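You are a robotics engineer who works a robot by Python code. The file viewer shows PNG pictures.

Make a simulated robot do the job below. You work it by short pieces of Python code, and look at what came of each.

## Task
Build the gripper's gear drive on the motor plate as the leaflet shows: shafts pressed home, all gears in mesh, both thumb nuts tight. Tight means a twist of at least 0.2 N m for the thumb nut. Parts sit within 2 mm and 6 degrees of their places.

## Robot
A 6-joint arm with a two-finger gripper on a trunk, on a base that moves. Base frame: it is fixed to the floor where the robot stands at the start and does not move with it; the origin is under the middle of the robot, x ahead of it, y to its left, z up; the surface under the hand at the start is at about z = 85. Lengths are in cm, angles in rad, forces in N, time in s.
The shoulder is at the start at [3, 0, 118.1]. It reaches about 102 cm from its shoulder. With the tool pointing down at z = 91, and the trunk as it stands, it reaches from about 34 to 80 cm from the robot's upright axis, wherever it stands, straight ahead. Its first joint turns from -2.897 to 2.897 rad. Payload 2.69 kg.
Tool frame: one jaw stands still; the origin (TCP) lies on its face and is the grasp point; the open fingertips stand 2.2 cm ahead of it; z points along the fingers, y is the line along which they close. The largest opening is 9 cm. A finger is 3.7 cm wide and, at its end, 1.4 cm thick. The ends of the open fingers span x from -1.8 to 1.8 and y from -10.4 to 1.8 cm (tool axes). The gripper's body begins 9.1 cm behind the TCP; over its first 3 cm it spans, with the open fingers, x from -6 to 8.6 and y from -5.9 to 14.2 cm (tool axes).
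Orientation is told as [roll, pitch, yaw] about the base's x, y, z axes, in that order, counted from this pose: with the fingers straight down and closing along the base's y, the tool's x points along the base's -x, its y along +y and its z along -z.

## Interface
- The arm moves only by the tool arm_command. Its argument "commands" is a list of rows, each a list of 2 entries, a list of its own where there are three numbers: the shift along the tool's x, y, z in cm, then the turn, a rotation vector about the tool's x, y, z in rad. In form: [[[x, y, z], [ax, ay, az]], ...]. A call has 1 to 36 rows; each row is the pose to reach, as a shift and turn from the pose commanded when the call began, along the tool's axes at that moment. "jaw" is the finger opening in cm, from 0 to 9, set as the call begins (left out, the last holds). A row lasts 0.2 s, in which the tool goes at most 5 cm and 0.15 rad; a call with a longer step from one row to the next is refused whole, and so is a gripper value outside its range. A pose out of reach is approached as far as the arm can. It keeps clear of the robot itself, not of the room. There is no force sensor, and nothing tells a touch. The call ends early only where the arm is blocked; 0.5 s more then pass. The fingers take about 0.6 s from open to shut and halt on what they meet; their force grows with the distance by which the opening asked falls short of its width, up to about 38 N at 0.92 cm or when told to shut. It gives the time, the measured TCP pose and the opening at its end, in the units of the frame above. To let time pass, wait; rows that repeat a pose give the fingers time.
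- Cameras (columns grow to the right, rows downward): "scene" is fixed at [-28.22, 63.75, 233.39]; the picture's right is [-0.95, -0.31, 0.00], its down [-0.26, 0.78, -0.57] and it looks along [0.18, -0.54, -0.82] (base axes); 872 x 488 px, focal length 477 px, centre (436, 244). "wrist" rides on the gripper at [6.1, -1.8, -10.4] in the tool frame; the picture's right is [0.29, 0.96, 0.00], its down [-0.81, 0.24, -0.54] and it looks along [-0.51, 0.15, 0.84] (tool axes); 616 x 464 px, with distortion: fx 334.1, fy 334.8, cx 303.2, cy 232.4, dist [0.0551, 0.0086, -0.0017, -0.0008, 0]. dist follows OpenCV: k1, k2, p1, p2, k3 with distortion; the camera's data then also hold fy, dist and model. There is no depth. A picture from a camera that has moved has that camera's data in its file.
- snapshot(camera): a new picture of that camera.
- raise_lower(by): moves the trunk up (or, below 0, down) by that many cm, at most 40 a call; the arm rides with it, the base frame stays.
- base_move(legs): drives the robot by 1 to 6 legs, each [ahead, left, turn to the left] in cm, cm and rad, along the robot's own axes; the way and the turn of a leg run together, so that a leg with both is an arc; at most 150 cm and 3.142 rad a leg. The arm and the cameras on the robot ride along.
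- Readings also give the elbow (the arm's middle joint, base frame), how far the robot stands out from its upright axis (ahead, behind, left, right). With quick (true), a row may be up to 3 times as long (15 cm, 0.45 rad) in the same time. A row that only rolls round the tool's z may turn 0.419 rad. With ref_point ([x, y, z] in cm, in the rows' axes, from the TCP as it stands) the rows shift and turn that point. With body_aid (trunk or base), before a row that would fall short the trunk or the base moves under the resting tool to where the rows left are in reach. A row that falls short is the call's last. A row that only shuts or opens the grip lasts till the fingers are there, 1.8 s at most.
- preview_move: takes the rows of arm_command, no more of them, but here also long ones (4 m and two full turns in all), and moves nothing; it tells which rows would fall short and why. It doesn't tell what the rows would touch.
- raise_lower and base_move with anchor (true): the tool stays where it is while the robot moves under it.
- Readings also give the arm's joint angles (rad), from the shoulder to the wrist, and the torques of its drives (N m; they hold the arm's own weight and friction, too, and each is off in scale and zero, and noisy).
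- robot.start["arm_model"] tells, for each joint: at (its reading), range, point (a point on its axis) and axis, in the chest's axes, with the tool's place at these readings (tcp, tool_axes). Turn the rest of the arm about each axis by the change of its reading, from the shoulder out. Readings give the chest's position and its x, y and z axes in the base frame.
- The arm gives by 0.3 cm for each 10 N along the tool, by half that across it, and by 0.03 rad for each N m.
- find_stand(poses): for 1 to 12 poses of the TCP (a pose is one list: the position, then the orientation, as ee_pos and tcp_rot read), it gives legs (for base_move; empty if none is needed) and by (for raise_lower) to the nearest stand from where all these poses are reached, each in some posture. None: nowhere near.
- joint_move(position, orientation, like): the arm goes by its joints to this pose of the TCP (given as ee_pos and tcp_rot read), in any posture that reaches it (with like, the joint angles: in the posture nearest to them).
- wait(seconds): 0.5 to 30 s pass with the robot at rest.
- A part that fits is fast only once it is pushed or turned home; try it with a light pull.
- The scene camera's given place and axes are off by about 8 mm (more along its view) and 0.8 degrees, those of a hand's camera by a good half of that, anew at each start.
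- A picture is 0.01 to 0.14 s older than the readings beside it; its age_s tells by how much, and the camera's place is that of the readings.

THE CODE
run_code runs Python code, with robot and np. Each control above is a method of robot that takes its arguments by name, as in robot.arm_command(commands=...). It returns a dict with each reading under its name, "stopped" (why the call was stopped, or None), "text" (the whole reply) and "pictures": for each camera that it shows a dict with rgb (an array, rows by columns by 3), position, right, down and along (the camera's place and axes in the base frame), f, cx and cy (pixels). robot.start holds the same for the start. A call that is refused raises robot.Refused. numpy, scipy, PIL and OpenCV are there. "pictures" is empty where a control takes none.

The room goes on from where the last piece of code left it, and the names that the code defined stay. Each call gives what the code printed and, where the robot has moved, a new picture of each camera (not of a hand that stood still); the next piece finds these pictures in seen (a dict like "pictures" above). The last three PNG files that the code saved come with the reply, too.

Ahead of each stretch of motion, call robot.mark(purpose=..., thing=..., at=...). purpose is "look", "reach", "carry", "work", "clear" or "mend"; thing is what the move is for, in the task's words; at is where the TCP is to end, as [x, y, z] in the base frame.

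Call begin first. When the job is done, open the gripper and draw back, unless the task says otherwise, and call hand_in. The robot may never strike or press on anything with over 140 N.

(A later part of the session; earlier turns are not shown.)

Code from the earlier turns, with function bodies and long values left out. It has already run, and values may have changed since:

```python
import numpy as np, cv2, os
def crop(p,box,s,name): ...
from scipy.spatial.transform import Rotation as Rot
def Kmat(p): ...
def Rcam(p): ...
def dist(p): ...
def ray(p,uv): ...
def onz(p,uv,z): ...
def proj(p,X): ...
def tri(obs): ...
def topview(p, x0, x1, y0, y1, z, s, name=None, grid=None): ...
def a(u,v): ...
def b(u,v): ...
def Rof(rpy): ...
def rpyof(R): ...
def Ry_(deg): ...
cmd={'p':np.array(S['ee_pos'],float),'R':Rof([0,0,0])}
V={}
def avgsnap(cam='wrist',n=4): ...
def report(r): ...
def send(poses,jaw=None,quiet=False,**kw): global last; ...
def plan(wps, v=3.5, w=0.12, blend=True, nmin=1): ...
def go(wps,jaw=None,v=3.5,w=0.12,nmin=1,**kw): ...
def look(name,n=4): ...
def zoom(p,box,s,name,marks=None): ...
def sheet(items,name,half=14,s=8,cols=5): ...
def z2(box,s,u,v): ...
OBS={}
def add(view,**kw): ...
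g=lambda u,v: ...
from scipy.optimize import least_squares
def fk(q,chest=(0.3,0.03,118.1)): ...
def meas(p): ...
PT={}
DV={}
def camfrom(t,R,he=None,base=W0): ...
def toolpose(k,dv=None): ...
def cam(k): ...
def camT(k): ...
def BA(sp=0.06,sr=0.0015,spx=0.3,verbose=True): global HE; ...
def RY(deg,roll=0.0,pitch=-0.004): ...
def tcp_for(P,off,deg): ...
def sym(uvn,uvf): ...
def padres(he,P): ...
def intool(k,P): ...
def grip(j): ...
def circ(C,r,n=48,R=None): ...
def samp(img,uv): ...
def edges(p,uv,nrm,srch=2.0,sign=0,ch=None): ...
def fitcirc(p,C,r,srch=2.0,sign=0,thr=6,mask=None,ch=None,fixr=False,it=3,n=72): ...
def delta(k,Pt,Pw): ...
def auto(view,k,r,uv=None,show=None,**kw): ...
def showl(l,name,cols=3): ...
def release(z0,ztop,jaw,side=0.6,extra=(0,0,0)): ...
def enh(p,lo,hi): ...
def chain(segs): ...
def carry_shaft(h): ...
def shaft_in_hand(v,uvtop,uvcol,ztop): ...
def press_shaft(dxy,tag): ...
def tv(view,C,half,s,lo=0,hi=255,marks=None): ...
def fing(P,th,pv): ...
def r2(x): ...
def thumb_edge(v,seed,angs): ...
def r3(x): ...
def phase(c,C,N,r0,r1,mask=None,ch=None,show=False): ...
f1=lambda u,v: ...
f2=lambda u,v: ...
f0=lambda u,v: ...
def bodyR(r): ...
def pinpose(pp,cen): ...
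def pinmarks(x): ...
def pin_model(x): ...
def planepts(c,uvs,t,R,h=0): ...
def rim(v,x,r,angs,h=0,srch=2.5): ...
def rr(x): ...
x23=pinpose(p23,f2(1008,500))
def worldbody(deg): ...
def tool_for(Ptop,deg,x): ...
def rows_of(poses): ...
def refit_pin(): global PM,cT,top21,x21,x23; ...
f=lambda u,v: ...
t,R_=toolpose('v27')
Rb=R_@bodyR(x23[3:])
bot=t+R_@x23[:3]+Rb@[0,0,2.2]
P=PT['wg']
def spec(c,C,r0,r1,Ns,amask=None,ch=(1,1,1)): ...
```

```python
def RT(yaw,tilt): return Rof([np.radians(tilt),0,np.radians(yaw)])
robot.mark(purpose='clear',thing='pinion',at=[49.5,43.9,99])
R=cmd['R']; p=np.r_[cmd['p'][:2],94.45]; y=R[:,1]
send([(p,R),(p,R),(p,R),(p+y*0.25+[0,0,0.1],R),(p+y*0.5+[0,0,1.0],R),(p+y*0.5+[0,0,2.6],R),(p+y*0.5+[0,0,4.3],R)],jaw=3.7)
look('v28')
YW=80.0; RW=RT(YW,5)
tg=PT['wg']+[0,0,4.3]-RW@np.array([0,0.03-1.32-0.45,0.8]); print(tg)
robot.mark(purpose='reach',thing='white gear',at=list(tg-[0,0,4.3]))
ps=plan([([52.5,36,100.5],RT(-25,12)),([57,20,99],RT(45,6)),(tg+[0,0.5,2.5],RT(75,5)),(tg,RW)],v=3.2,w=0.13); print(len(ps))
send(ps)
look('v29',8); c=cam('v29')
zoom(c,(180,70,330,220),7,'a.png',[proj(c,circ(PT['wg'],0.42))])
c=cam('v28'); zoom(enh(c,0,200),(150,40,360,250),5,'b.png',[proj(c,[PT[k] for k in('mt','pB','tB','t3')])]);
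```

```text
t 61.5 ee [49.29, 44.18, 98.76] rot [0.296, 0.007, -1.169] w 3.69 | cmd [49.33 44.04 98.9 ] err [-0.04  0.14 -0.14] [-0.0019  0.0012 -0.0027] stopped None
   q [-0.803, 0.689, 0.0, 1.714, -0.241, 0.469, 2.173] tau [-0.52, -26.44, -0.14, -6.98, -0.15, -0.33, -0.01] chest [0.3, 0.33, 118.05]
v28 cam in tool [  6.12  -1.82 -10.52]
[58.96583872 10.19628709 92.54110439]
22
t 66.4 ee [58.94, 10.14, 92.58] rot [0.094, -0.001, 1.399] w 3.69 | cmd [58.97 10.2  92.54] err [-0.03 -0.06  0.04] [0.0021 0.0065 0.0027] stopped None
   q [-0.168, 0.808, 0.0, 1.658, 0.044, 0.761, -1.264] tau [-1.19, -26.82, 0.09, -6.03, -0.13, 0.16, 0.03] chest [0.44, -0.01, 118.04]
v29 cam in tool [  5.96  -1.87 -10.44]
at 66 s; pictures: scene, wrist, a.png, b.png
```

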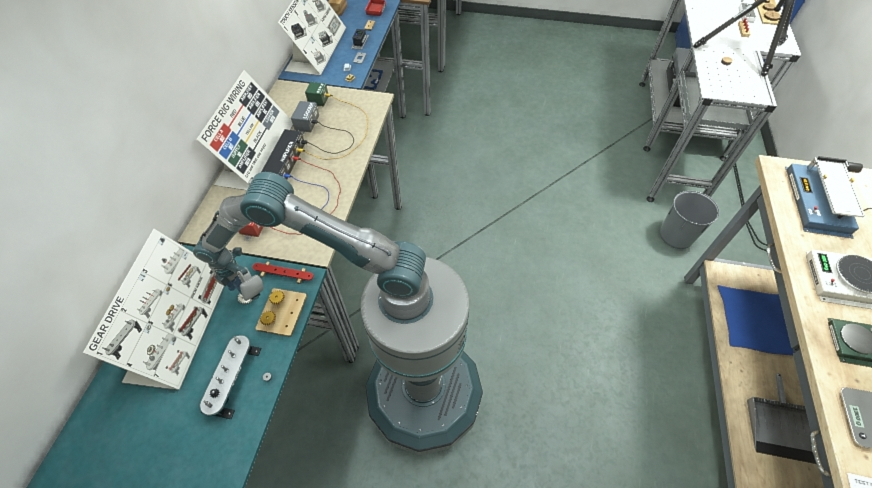

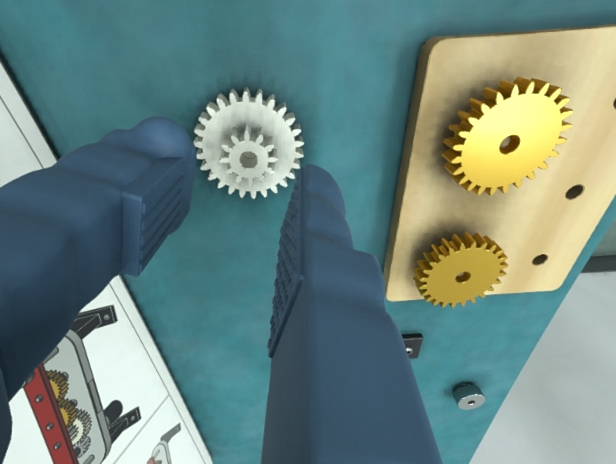

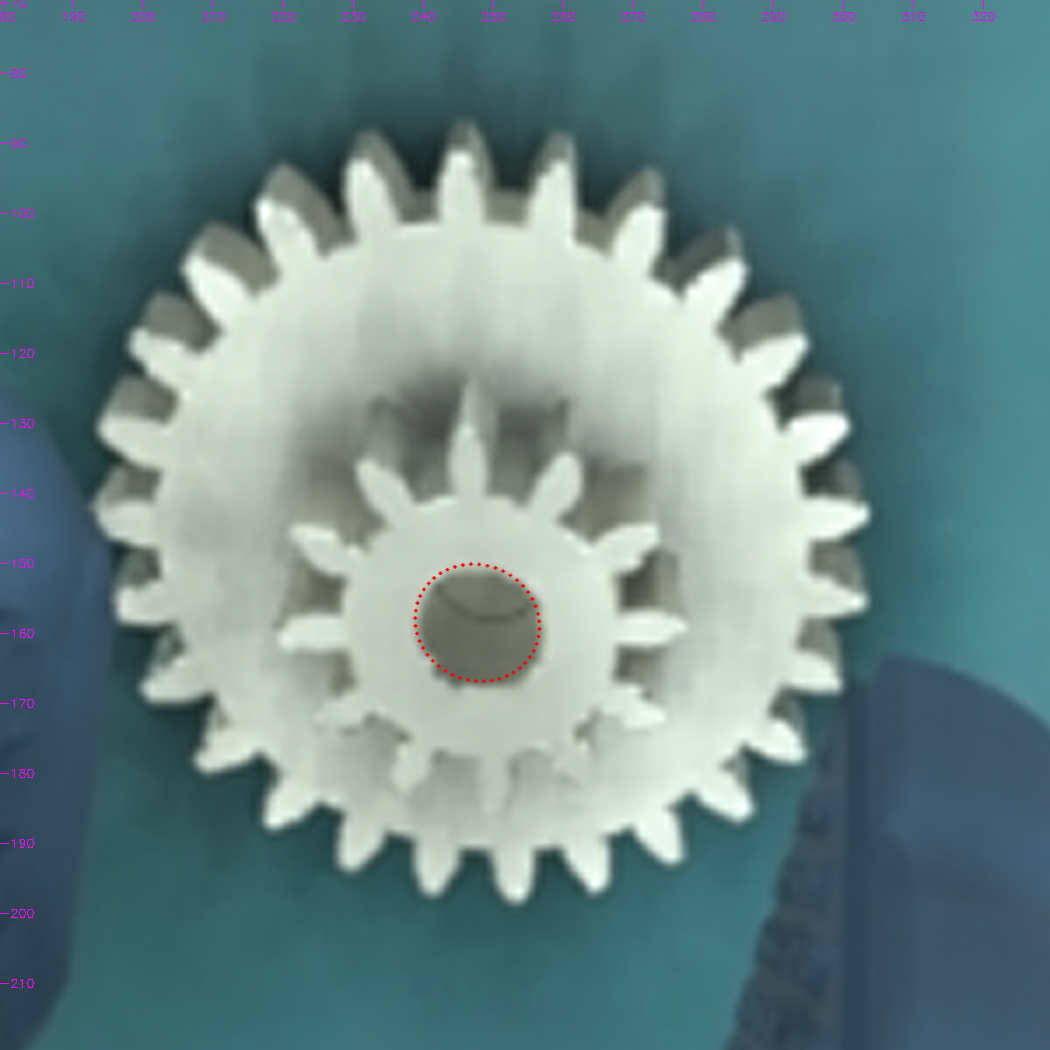

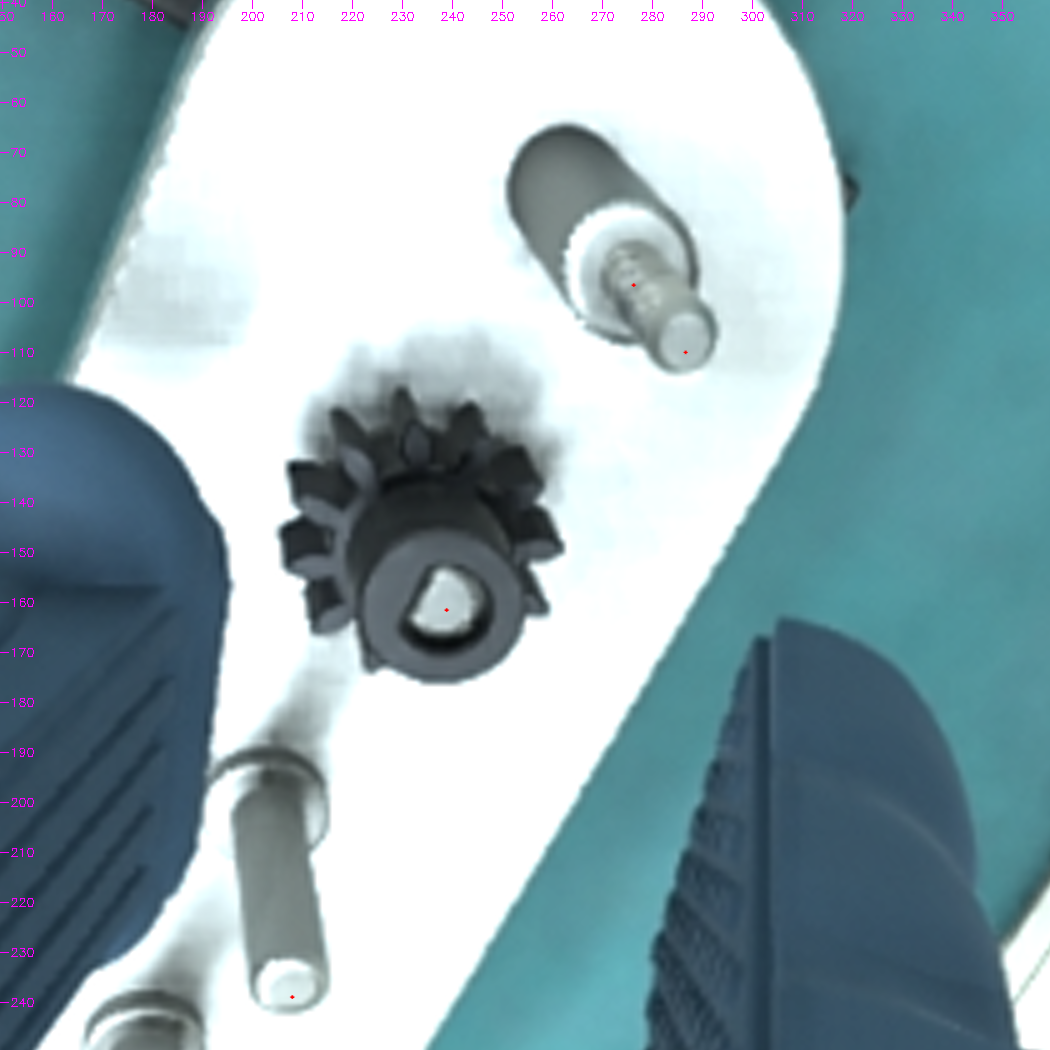

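```python
def gear_contour(N,z,ph=0,rtip=None,prof=None):
    rp=N*0.1; rtip=rp+0.17 if rtip is None else rtip; rroot=rp-0.29
    prof=prof or ([(rp-0.2,0.125),(rp-0.1,0.125),(rp,0.115),(rp+0.08,0.085)] if N<20 else [(rp-0.2,0.155),(rp-0.1,0.145),(rp,0.12),(rp+0.08,0.085)])
    P=[];Nn=[]
    for k in range(N):
        a_=ph+2*np.pi*k/N; er=np.array([np.cos(a_),np.sin(a_),0]); et=np.array([-np.sin(a_),np.cos(a_),0])
        for r,t in prof:
            for s_ in(1,-1):
                n=s_*et+er*(0.35 if r>=rp else 0.05); P.append(er*r+s_*t*et+[0,0,z]); Nn.append(n/np.linalg.norm(n))
        P.append(er*rtip+[0,0,z]); Nn.append(er)
        b_=a_+np.pi/N; eb=np.array([np.cos(b_),np.sin(b_),0]); P.append(eb*rroot+[0,0,z]); Nn.append(eb)
    return np.array(P),np.array(Nn)
def ring(r,z,n=36,sgn=1):
    P=circ([0,0,z],r,n); Nn=circ([0,0,0],1,n)*sgn; return P,Nn
def notfinger(c,uv,grow=3):
    I=c['img']; m=((I[...,2]>I[...,1]*1.12)&(I[...,2]>I[...,0]*1.3)&(I[...,2]>25)).astype(np.uint8)
    m=cv2.morphologyEx(m,cv2.MORPH_OPEN,np.ones((5,5),np.uint8)); m=cv2.dilate(m,np.ones((2*grow+1,)*2,np.uint8))
    u=np.clip(np.round(uv[:,0]).astype(int),0,615); v=np.clip(np.round(uv[:,1]).astype(int),0,463)
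    return (m[v,u]==0)&(uv[:,0]>3)&(uv[:,0]<612)&(uv[:,1]>3)&(uv[:,1]<460)
def fitmodel(c,parts,t,R,free=(0,1,2,3,4,5),srch=(3,2,1.5,1.2),thr=5,ch=None,sign=-1,vis=None,prior=None):
    # parts: list of (P,N); body frame; pose t,R in the frame of camera c; updates: shift (frame axes), turn (frame axes)
    P=np.vstack([p_[0] for p_ in parts]); Nn=np.vstack([p_[1] for p_ in parts]); t=np.array(t,float); free=list(free); t0=t.copy(); R0_=R.copy()
    for sr in srch:
        uv=proj(c,t+P@R.T); n2=proj(c,t+(P+0.01*np.cross([0,0,1],Nn))@R.T)-uv; nr=np.c_[n2[:,1],-n2[:,0]]; nr/=np.linalg.norm(nr,axis=1)[:,None]
        nr*=np.sign(((proj(c,t+(P+0.01*Nn)@R.T)-uv)*nr).sum(1))[:,None]
        e,pk=edges(c,uv,nr,sr,sign,ch); ok=(pk>thr)&notfinger(c,uv)
        if vis is not None: ok&=vis(uv,P)
        def app(x):
            d=np.zeros(6); d[free]=x; return t+d[:3],Rot.from_rotvec(d[3:]).as_matrix()@R
        def rr(x):
            t_,R_=app(x); o=((proj(c,t_+P[ok]@R_.T)-e[ok])*nr[ok]).sum(1)
            if prior is not None: o=np.r_[o,prior(t_,R_)]
            return o
        s=least_squares(rr,np.zeros(len(free)),loss='soft_l1',f_scale=0.3); t,R=app(s.x)
    sd=np.sqrt(np.diag(np.linalg.pinv(s.jac.T@s.jac)))*0.5
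    print('n',ok.sum(),'rms',round(float(np.sqrt(np.mean(s.fun**2))),2),'sd',np.round(sd,3))
    return t,R,[proj(c,t+P[ok]@R.T),(e[ok],(0,255,0))]
def bang(R): return np.degrees(np.arctan2(R[1,0],R[0,0]))%360
c=cam('v29'); P=onz(c,(248.2,159.3),PT['wg'][2])
print(spec(c,np.r_[P[:2],P[2]-1.3],2.5,2.68,[26]),spec(c,P,1.1,1.28,[12]))
tS,RS,m1=fitmodel(c,[gear_contour(12,0),ring(0.42,0,sgn=-1)],P,worldbody(4),free=(0,1,5))
tL,RL,m2=fitmodel(c,[gear_contour(26,0)],P-[0,0,1.3],worldbody(-1.1),free=(0,1,2,5))
print(tS,bang(RS),tL,bang(RL))
zoom(c,(180,70,330,220),7,'a.png',m1+m2);
```

```text
{26: (-1.06, 120.8)} {12: (5.57, 62.9)}
n 153 rms 0.4 sd [0.004 0.004 0.003]
n 244 rms 0.23 sd [0.003 0.011 0.027 0.001]
[60.57182196  9.9496887  87.29249764] 5.96150289536215 [60.56104054  9.86638892 86.24116026] 358.9997691464008
at 66 s; pictures: a.png
```

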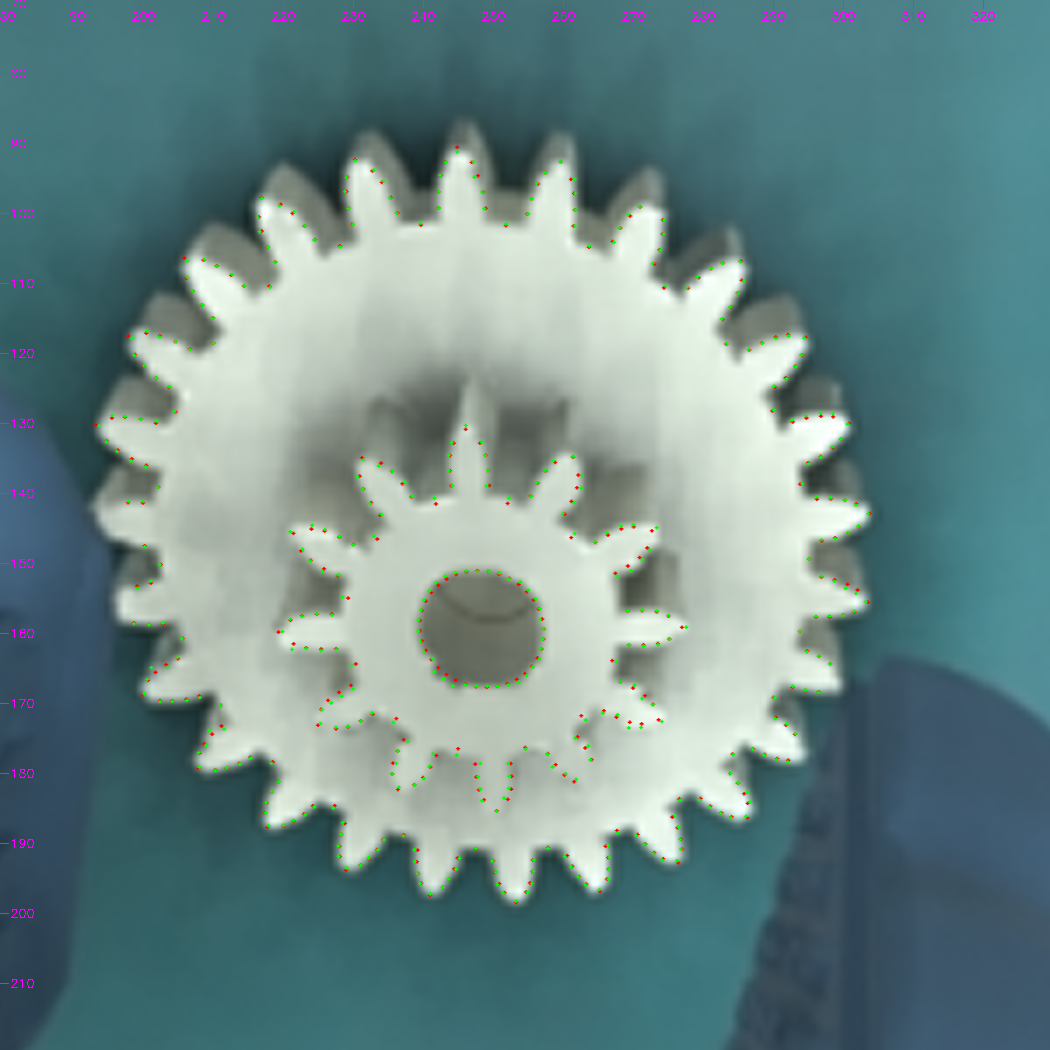

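```python
def gear_contour(N,z,ph=0):
    rp=N*0.1; rtip=rp+0.19; rroot=rp-0.25
    prof=([(rp-0.17,0.125),(rp-0.08,0.13),(rp,0.125),(rp+0.09,0.09)] if N<20 else [(rp-0.17,0.16),(rp-0.08,0.15),(rp,0.13),(rp+0.09,0.09)])
    P=[];Nn=[]
    for k in range(N):
        a_=ph+2*np.pi*k/N; er=np.array([np.cos(a_),np.sin(a_),0]); et=np.array([-np.sin(a_),np.cos(a_),0])
        for r,t in prof:
            for s_ in(1,-1):
                n=s_*et+er*(0.35 if r>=rp else 0.05); P.append(er*r+s_*t*et+[0,0,z]); Nn.append(n/np.linalg.norm(n))
        P.append(er*rtip+[0,0,z]); Nn.append(er)
        b_=a_+np.pi/N; eb=np.array([np.cos(b_),np.sin(b_),0]); P.append(eb*rroot+[0,0,z]); Nn.append(eb)
    return np.array(P),np.array(Nn)
add('v29',wg=(248.3,159.3)); auto('v29','g1',0.44,uv=(509.5,144),sign=1); auto('v29','g2',0.44,uv=(463,276.5),sign=1); auto('v29','nut1',0.32,uv=(471,402),sign=1)
BA(verbose=False); c=cam('v29'); print(PT['wg'],PT['g1'],PT['g2'])
WM=[gear_contour(12,0),ring(0.42,0,sgn=-1),gear_contour(26,1.3)]
tW,RWb,m=fitmodel(c,WM,PT['wg'],worldbody(95.94)); print(tW,RWb[:,2],bang(RWb))
RW=RT(80.7,4.8)
off=toolpose('v29')[0]-cmd['p']; print(off)
tg=PT['wg']-RW@np.array([0,-1.37,0.82])-off*0.7; print(tg); tg[2]=88.22; y=Ry_(81)[:,1]
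send([(tg+y*0.4+[0,0,3.2],RW),(tg+y*0.4+[0,0,1.9],RW),(tg+y*0.35+[0,0,0.9],RW),(tg+y*0.22+[0,0,0.3],RW),(tg+y*0.08+[0,0,0.05],RW),(tg,RW)])
look('v30',6); c=cam('v30')
tW,RWb,m=fitmodel(c,WM,PT['wg'],worldbody(95.94),srch=(4,3,2,1.5,1.2)); print(tW,RWb[:,2],bang(RWb),intool('v30',tW))
zoom(c,(170,110,330,270),6.5,'a.png',m);
```

```text
v29 g1 r 0.441 n 72 sd 0.01 uv [509.1 144.2] off [-0.18  0.03  0.  ]
v29 g2 r 0.432 n 70 sd 0.016 uv [462.6 276.8] off [-0.17  0.1   0.  ]
v29 nut1 r 0.286 n 72 sd 0.031 uv [470.8 401.8] off [-0.09  0.08  0.  ]
cost 97.5 HE [ 0.2335  0.5378  0.0007 -0.0029 -0.0075 -0.0022] sd [0.0282 0.0321 0.2006 0.0009 0.0009 0.0011]
[60.60174183  9.90875223 87.32175675] [48.92308226  7.69073859 88.69438067] [47.80372415 15.61827637 88.68565403]
n 398 rms 0.28 sd [0.003 0.009 0.024 0.003 0.003 0.001]
[60.59678082  9.92505472 87.31015527] [-0.00104471  0.00673503 -0.99997677] 95.95416649033761
[ 0.04906791 -0.01955312  0.0124431 ]
[59.28785752 10.1319716  88.24480937]
t 68.0 ee [59.41, 9.98, 88.42] rot [0.087, -0.003, 1.405] w 3.69 | cmd [59.29 10.13 88.22] err [ 0.12 -0.15  0.2 ] [ 0.0035  0.0027 -0.0035] stopped None
   q [-0.164, 0.887, 0.0, 1.642, 0.047, 0.689, -1.279] tau [-1.33, -27.52, 0.01, -5.63, -0.06, 0.13, 0.06] chest [0.45, -0.01, 118.04]
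v30 cam in tool [  6.02  -1.89 -10.17]
n 293 rms 0.39 sd [0.004 0.011 0.02  0.003 0.003 0.001]
[60.73614197  9.88901597 87.3054627 ] [-6.62364081e-04  6.73064407e-03 -9.99977130e-01] 95.67036739998996 [-0.08415462 -1.36882483  0.88117218]
at 68 s; pictures: scene, wrist, a.png
```

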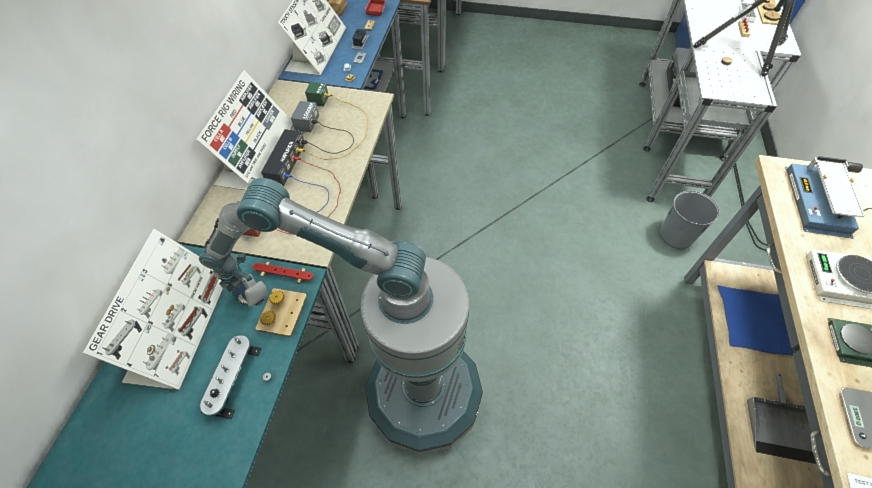

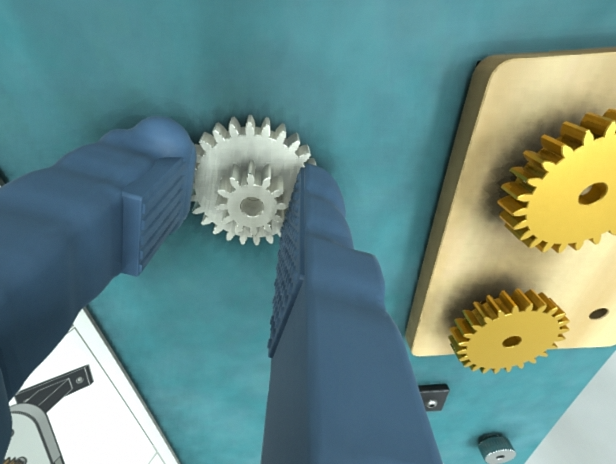

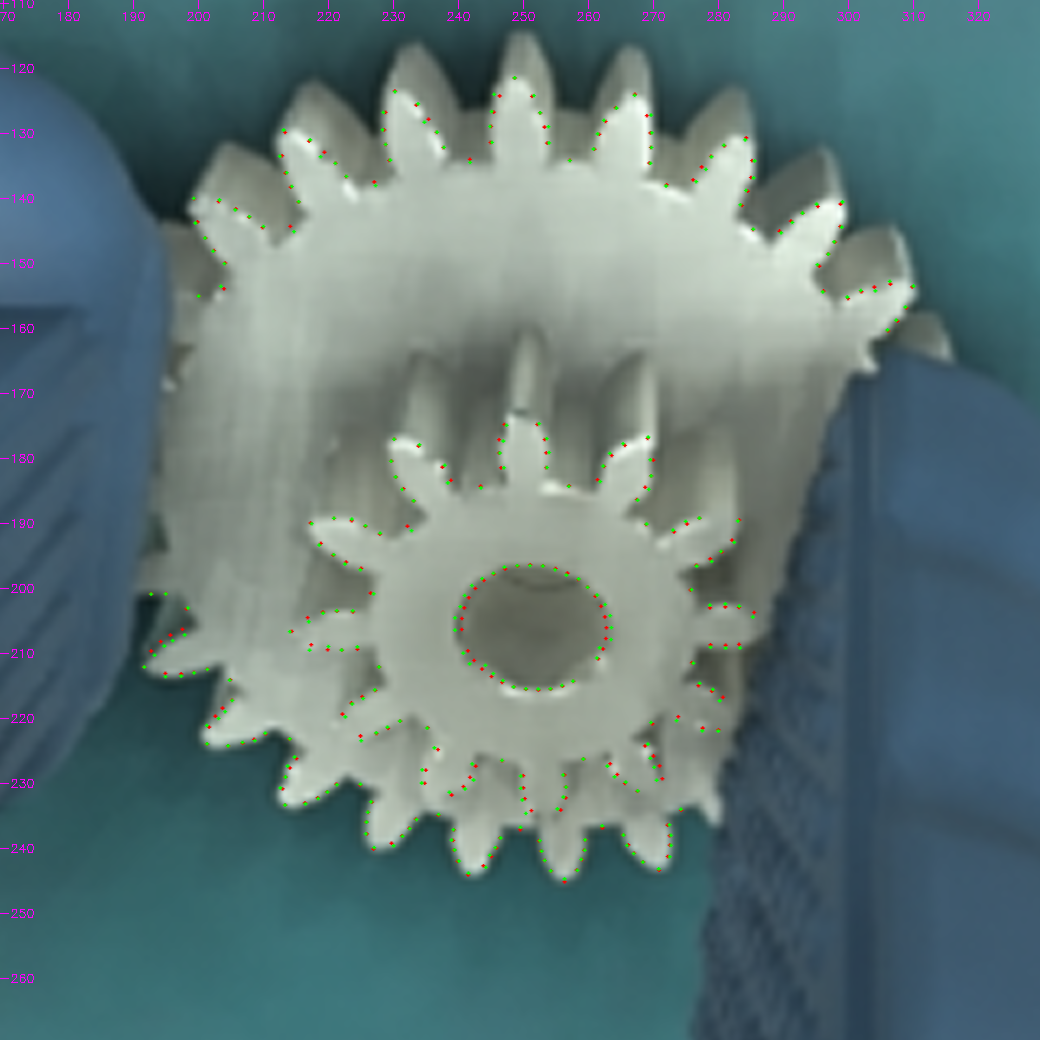

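```python
t30,R30=toolpose('v30'); tb=R30.T@(tW-t30); Rb=R30.T@RWb
def inhand(v,parts,tb,Rb,box,s=6,name='a.png',**kw):
    c=camT(v); t,R,m=fitmodel(c,parts,tb,Rb,**kw)
    e=Rot.from_matrix(R).as_euler('XYZ'); print(v,'in tool',np.round(t,3),'tiltx,tilty,spin',np.round(np.degrees(e),2))
    if name: zoom(c,box,s,name,m)
    return t,R
grip(0)
look('v31',6); tb,Rb=inhand('v31',WM,tb,Rb,(170,110,330,270),name='b.png',srch=(4,3,2,1.5,1.2))
robot.mark(purpose='carry',thing='white gear',at=[47.7,39.7,94.6])
p0=cmd['p'].copy()
send([(p0+[0,0,dz],cmd['R']) for dz in(0.3,0.9,1.7,2.3)])
look('v32',6); tb,Rb=inhand('v32',WM,tb,Rb,(170,110,330,270),srch=(4,3,2,1.5,1.2))
```

```text
t 69.1 ee [59.41, 10.01, 88.42] rot [0.087, -0.001, 1.405] w 2.57 | cmd [59.29 10.13 88.22] err [ 0.12 -0.12  0.2 ] [ 0.0015  0.003  -0.0035] stopped None
   q [-0.164, 0.888, 0.0, 1.641, 0.047, 0.693, -1.279] tau [-1.05, -27.04, 0.05, -5.61, -0.04, 0.24, 0.0] chest [0.44, -0.02, 118.04]
v31 cam in tool [  6.03  -1.9  -10.15]
n 239 rms 0.42 sd [0.011 0.004 0.022 0.003 0.003 0.001]
v31 in tool [-0.064 -1.254  0.849] tiltx,tilty,spin [  5.92  -0.18 164.87]
t 70.3 ee [59.29, 10.13, 90.55] rot [0.087, -0.001, 1.405] w 2.57 | cmd [59.29 10.13 90.52] err [ 0.   -0.    0.03] [ 0.0015  0.003  -0.0035] stopped None
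   q [-0.166, 0.846, 0.0, 1.648, 0.045, 0.726, -1.274] tau [-1.42, -27.13, 0.07, -6.04, -0.12, 0.32, 0.05] chest [0.43, -0.02, 118.04]
v32 cam in tool [  6.08  -1.82 -10.43]
n 237 rms 0.44 sd [0.012 0.004 0.024 0.004 0.003 0.001]
v32 in tool [-0.061 -1.249  0.85 ] tiltx,tilty,spin [  6.05  -0.24 164.91]
at 70 s; pictures: scene, wrist, b.png, a.png
```

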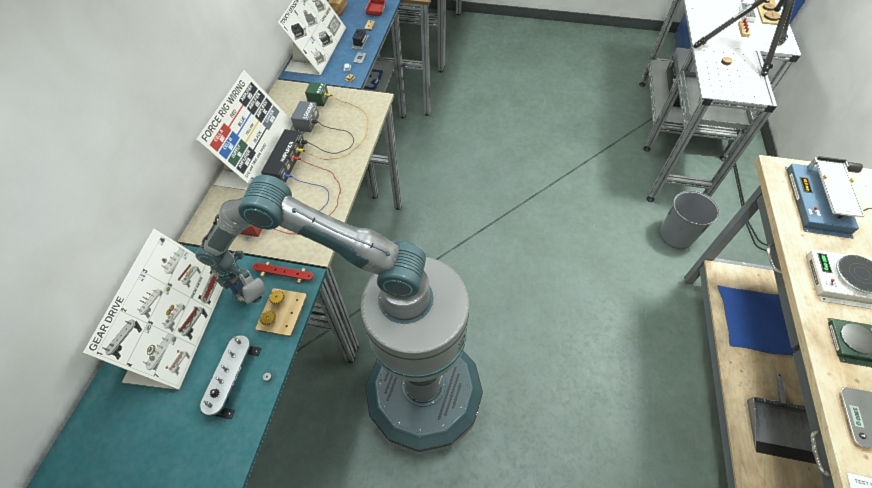

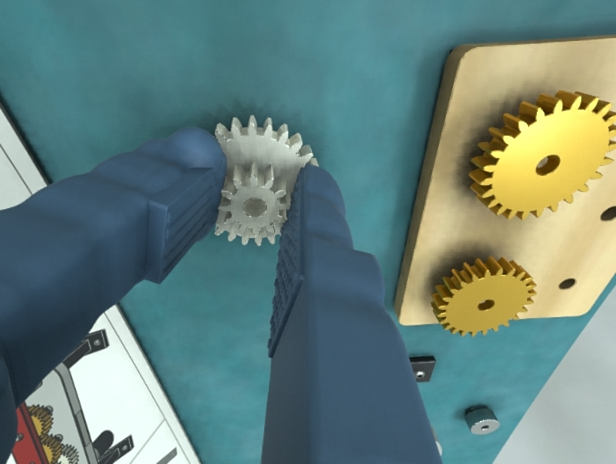

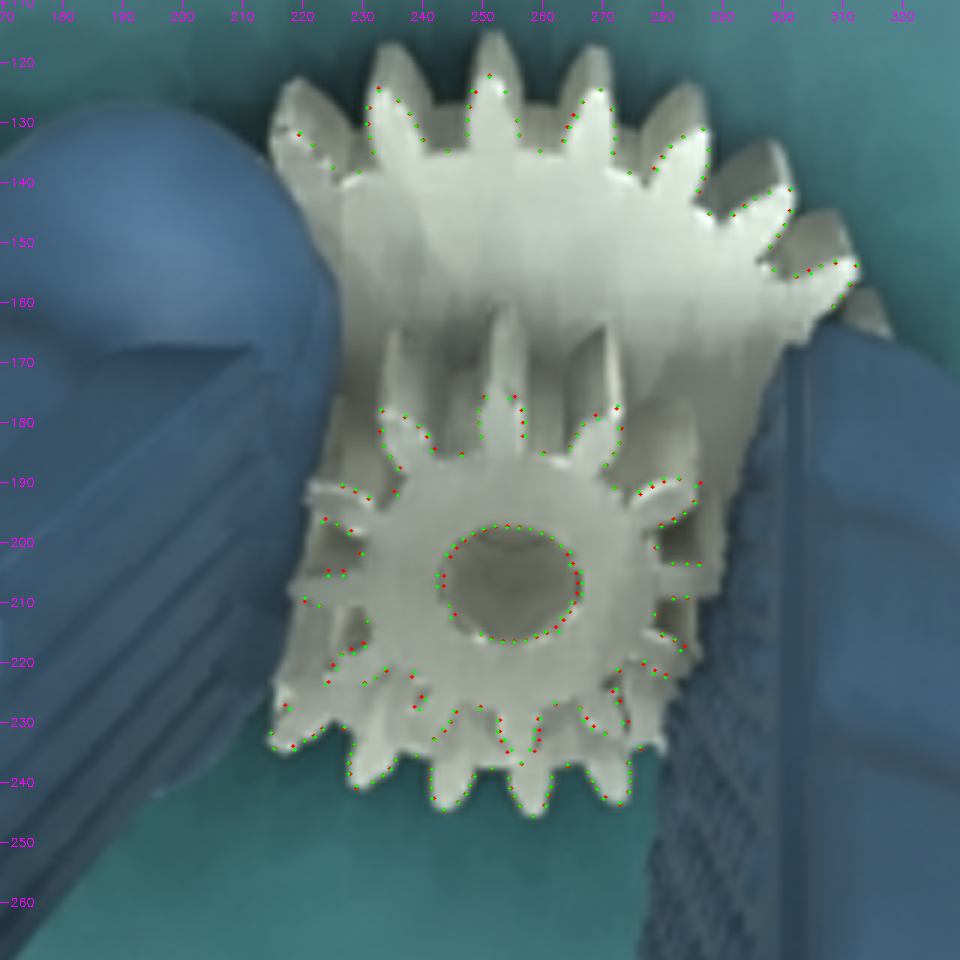

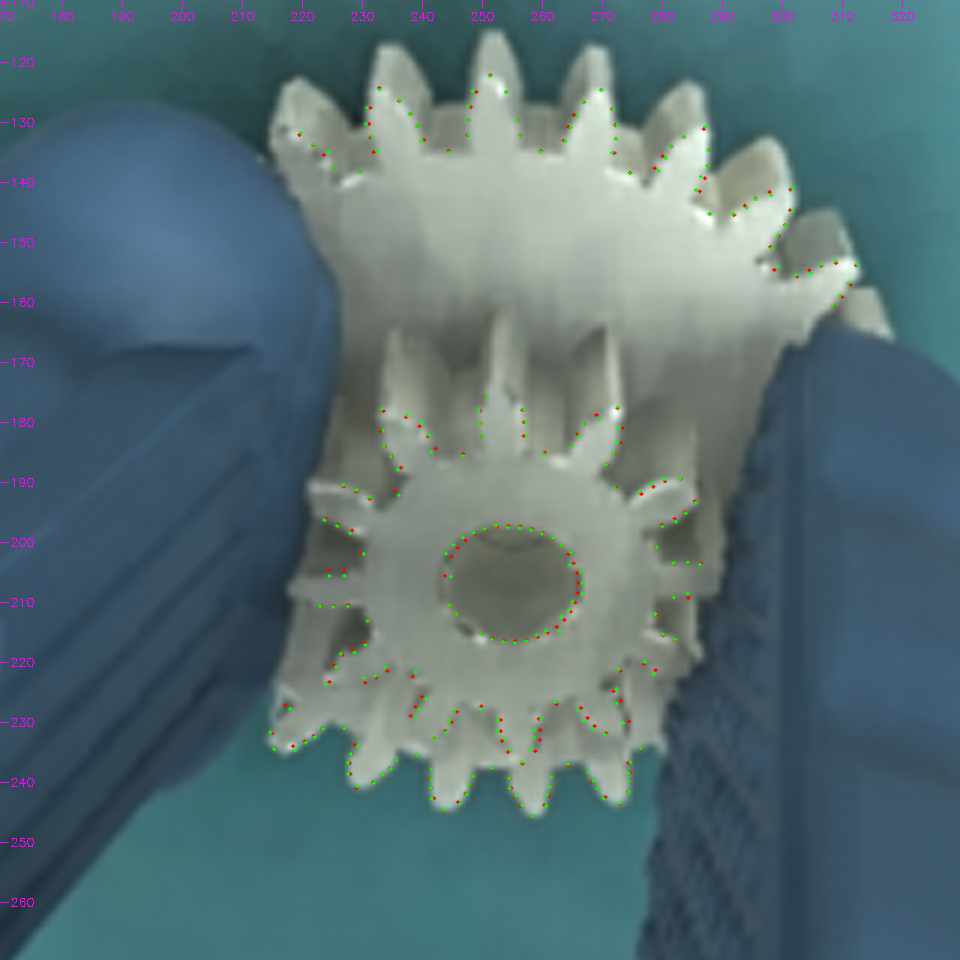

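```python
f=lambda u,v:z2((150,40),5,u,v)
add('v28',tB=f(685,339),pB=f(630,274),t3=f(290,984))
BA(verbose=False)
c=cam('v28'); Mx=np.r_[PT['mb'][:2],91.37]
vis=lambda uv,P:(uv[:,1]<140)|((uv[:,0]<212)&(uv[:,1]<148))|(uv[:,0]>256)
tP,RP,m=fitmodel(c,[(lambda P,N:(P[np.hypot(P[:,0],P[:,1])>1.25],N[np.hypot(P[:,0],P[:,1])>1.25]))(*gear_contour(12,0))],Mx,worldbody(187.5),free=(0,1,5),sign=1,thr=40,vis=lambda uv,P:uv[:,1]<150,srch=(2,1.5,1.2)); print(tP,bang(RP))
zoom(enh(c,0,200),(190,105,280,185),10,'b.png',m+[(proj(c,Mx+[0,0,1.0]+circ([0,0,0],1.37,12)@worldbody(187.5).T),(0,128,255))])
def tool_for2(Ptop,deg,tb,Rb):
    R=worldbody(deg)@Rb.T; return np.array(Ptop)-R@tb,R
S3=np.r_[PT['t3'][:2],94.75]; BW=104.4
t1,R1=tool_for2(S3+[0,0,2.3+0.7],BW,tb,Rb); print(t1,np.degrees(rpyof(R1)))
p0=cmd['p'].copy()
go([(p0+[-0.5,1.5,6],None),([55,24,101],R1),(t1+[1.0,-3,2.2],None),(t1+[0,-0.2,1.2],None),(t1,None)],v=3.2)
look('v33',8); c=cam('v33')
zoom(c,(170,0,400,270),4.5,'a.png',[proj(c,[PT[k] for k in('t1','t2','t3','pB','tB')])]);
```

```text
cost 100.4 HE [ 0.2243  0.54    0.0102 -0.0029 -0.0075 -0.0024] sd [0.0274 0.0319 0.1987 0.0009 0.0009 0.0011]
n 13 rms 0.12 sd [0.011 0.011 0.01 ]
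[48.44665784 43.62605848 91.37      ] 188.2747743156087
[47.78407234 39.8707642  98.72748065] [ 6.05092849  0.2436037  89.30911989]
t 73.7 ee [47.63, 39.91, 98.8] rot [0.109, 0.006, 1.56] w 2.57 | cmd [47.78 39.87 98.73] err [-0.15  0.04  0.07] [-0.0017  0.0034  0.0012] stopped None
   q [-0.703, 0.763, 0.0, 1.534, 0.082, 0.929, -0.909] tau [-0.81, -26.6, 0.04, -7.58, 0.04, 0.32, 0.01] chest [0.26, 0.2, 118.18]
v33 cam in tool [  6.16  -1.95 -10.45]
at 74 s; pictures: scene, wrist, b.png, a.png
```

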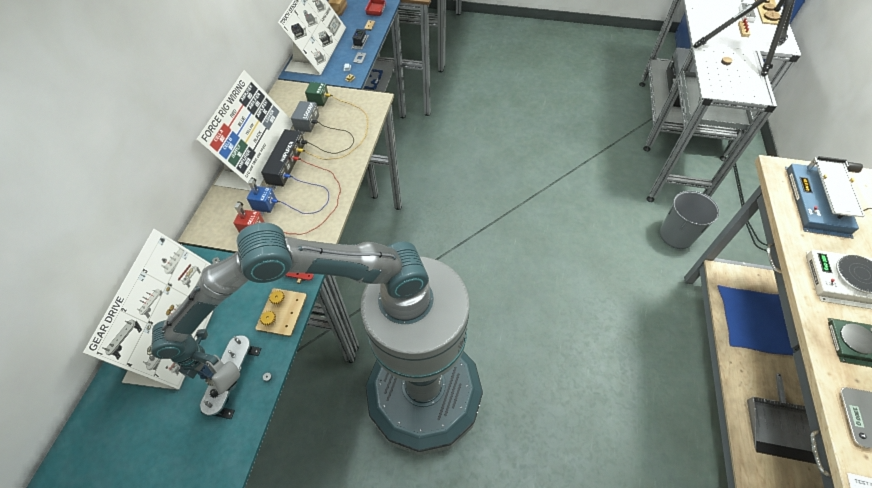

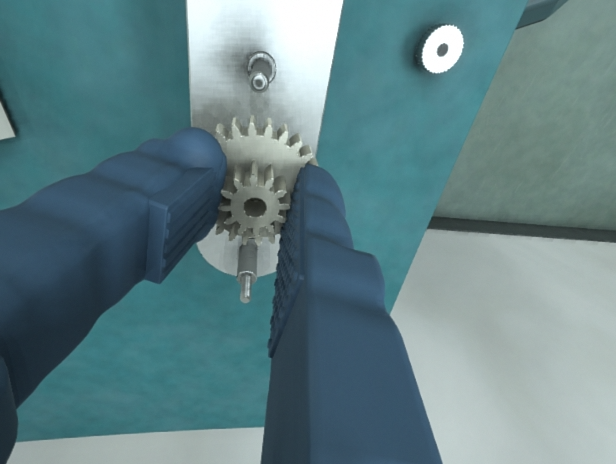

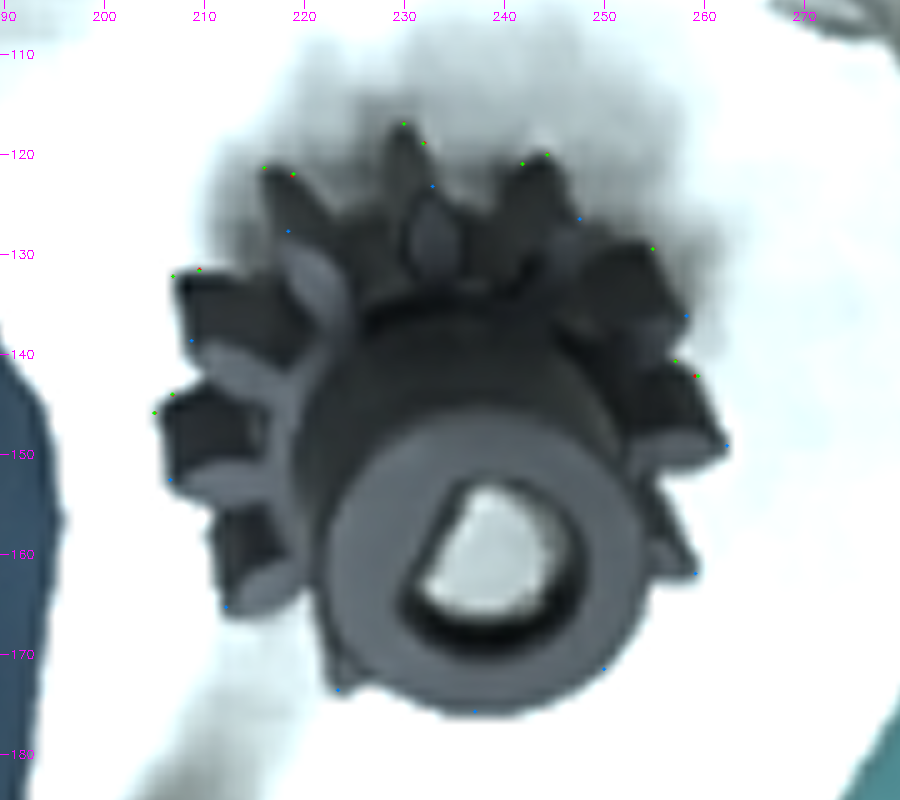

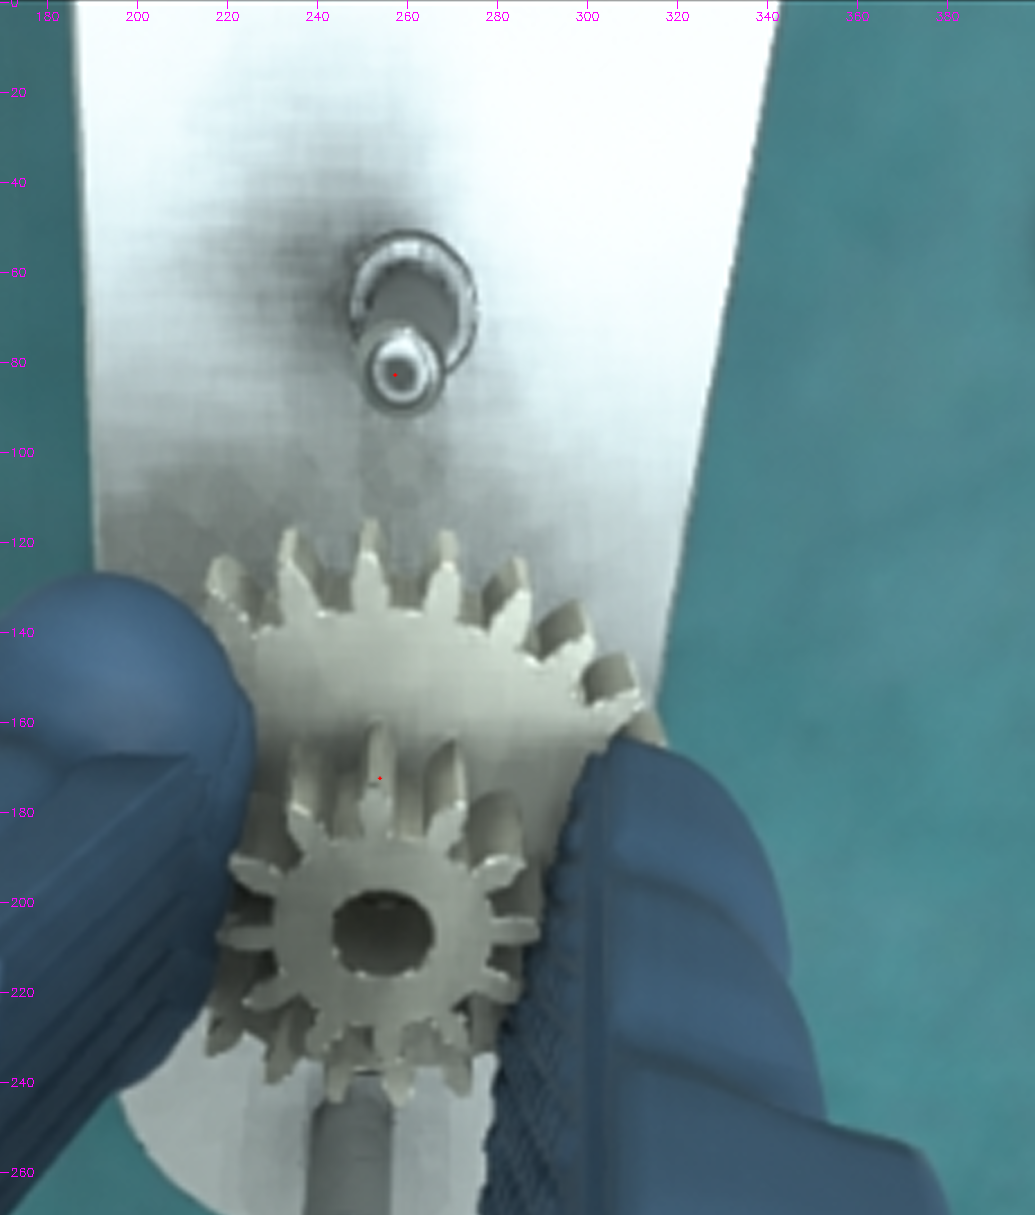

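```python
sh=[]
auto('v33','nut1',0.34,uv=(442,49),sign=1,show=sh,srch=2.5)
add('v33',t2=(258.4,82.6),pB=(246.6,274),tB=(245.3,300))
sheet([(k,V['v33'],OBS[('v33',k)]) for k in('t2','pB','tB','nut1')],'c.png',half=16,s=10,cols=4)
BA(verbose=False)
for k in('pB','tB','t1','t2','t3','h2','h3','nut1'): print(k,np.round(PT[k],2),np.round(proj(cam('v33'),PT[k])[0]-OBS.get(('v33',k),np.nan),1))
print('collar2',onz(cam('v33'),(261.4,67.8),91.35))
tb,Rb=inhand('v33',WM,tb,Rb,(170,110,330,270),srch=(2,1.5,1.2),sign=0)
def report_part(v,tb,Rb,h,target):
    t,R=toolpose(v); Rw=R@Rb; bot=t+R@tb+Rw@[0,0,h]
    print('DV',np.round(DV.get(v,np.zeros(6)),3),'axis',np.round(Rw[:,2],4),'ang',round(bang(Rw),2),'bottom',np.round(bot,3),'delta',np.round(target-bot,3)); return target-bot
d=report_part('v33',tb,Rb,2.3,PT['t3'])
```

```text
v33 nut1 r 0.338 n 72 sd 0.006 uv [442.   49.6] off [-0.    0.01  0.  ]
cost 123.2 HE [ 0.2197  0.5458 -0.0489 -0.0028 -0.0074 -0.0026] sd [0.0268 0.0316 0.1859 0.0009 0.0008 0.001 ]
pB [47.97 47.11 93.88] [-0.1  3.5]
tB [47.97 47.12 95.68] [-0.  -0.5]
t1 [50.   31.46 94.76] [nan nan]
t2 [49.53 36.23 94.76] [ 0.1 -0. ]
t3 [48.93 39.91 94.82] [nan nan]
h2 [49.38 36.23 91.1 ] [nan nan]
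h3 [48.91 39.85 91.1 ] [nan nan]
nut1 [38.75 33.07 86.48] [ 0.  -0.1]
collar2 [49.40118698 36.19386214 91.35      ]
n 242 rms 0.36 sd [0.012 0.003 0.022 0.003 0.003 0.001]
v33 in tool [-0.088 -1.243  0.818] tiltx,tilty,spin [5.9800e+00 9.0000e-02 1.6486e+02]
DV [ 0.033  0.     0.084  0.    -0.    -0.   ] axis [-0.0037 -0.0073 -1.    ] ang 104.53 bottom [48.884 39.934 95.651] delta [ 0.043 -0.023 -0.831]
at 74 s; pictures: c.png, a.png
```

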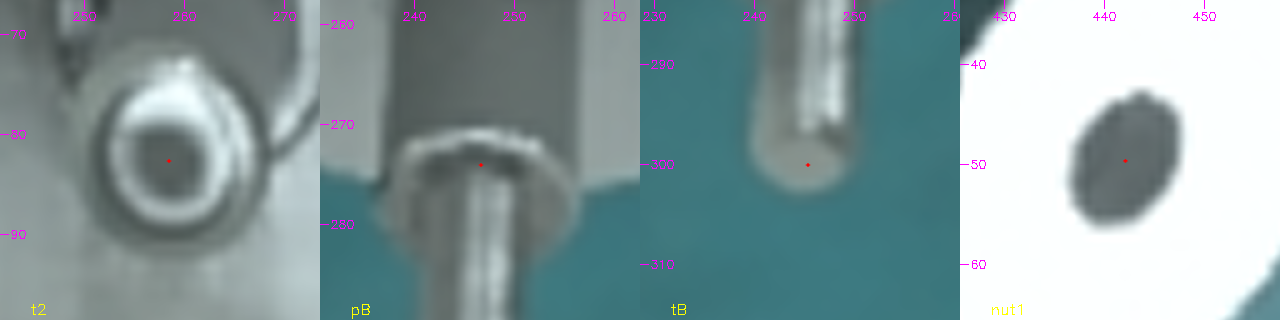

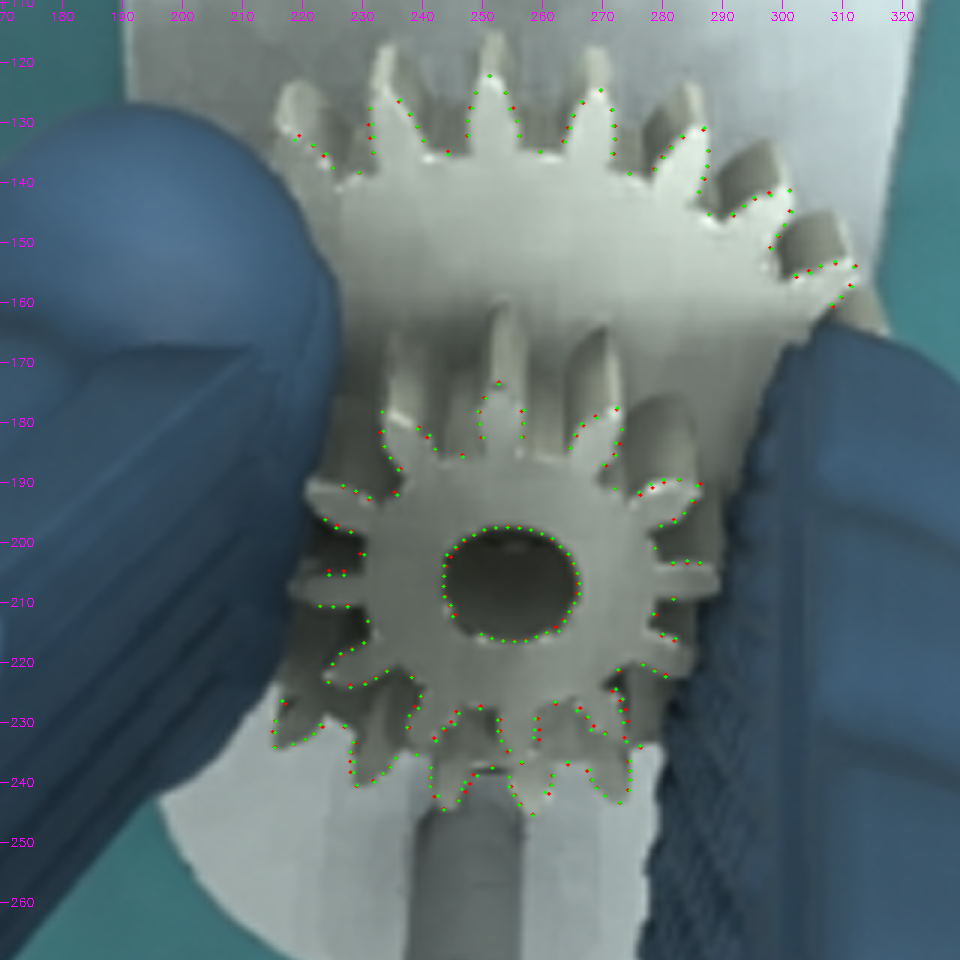

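```python
add('v33',pB=(246.5,277.6),tB=(245.3,299.8)); BA(verbose=False)
d=report_part('v33',tb,Rb,2.3,PT['t3'])
def lower(p0,R,stages,tau0,lim=2.2,ez=0.25):
    for st in stages:
        r=send([(p0+[0,0,-dz],R) for dz in st])
        if r['joint torques'][1]-tau0>lim or r['ee_pos'][2]-cmd['p'][2]>ez+0.1: print('resistance'); return False
    return True
p0=cmd['p']+[d[0],d[1],0]; z_seat=-d[2]+(PT['t3'][2]-PT['mb'][2]); print(z_seat)
ok=lower(p0,cmd['R'],[(0.4,0.8,1.15,1.5),(2.1,2.7,3.2,3.6,3.85)],-26.7)
look('v34',6); tb2,Rb2=inhand('v34',WM,tb,Rb,(170,110,330,290),srch=(2,1.5,1.2),sign=0)
```

```text
cost 101.8 HE [ 0.2201  0.5449 -0.0466 -0.0029 -0.0073 -0.0026] sd [0.0267 0.0316 0.1857 0.0009 0.0008 0.001 ]
DV [ 0.033  0.002  0.068 -0.     0.    -0.   ] axis [-0.0039 -0.0076 -1.    ] ang 104.53 bottom [48.883 39.935 95.635] delta [ 0.044 -0.025 -0.818]
4.216457930240111
t 75.0 ee [47.69, 40.05, 97.34] rot [0.109, 0.005, 1.561] w 2.57 | cmd [47.83 39.85 97.23] err [-0.14  0.2   0.11] [-0.0007  0.0034  0.0022] stopped None
   q [-0.703, 0.789, 0.0, 1.534, 0.084, 0.902, -0.913] tau [-1.04, -28.12, 0.08, -7.1, 0.12, 0.19, -0.03] chest [0.28, 0.21, 118.18]
t 76.7 ee [47.81, 39.8, 94.88] rot [0.11, 0.005, 1.561] w 2.57 | cmd [47.83 39.85 94.88] err [-0.02 -0.05  0.  ] [-0.0007  0.0044  0.0022] stopped None
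   q [-0.702, 0.826, 0.0, 1.538, 0.087, 0.864, -0.918] tau [-0.57, -28.27, 0.08, -7.39, -0.05, -0.09, -0.01] chest [0.26, 0.21, 118.18]
v34 cam in tool [  6.01  -1.86 -10.34]
n 237 rms 0.45 sd [0.013 0.004 0.026 0.004 0.003 0.001]
v34 in tool [-0.1   -1.244  0.854] tiltx,tilty,spin [  5.71   0.51 164.83]
at 77 s; pictures: scene, wrist, a.png
```

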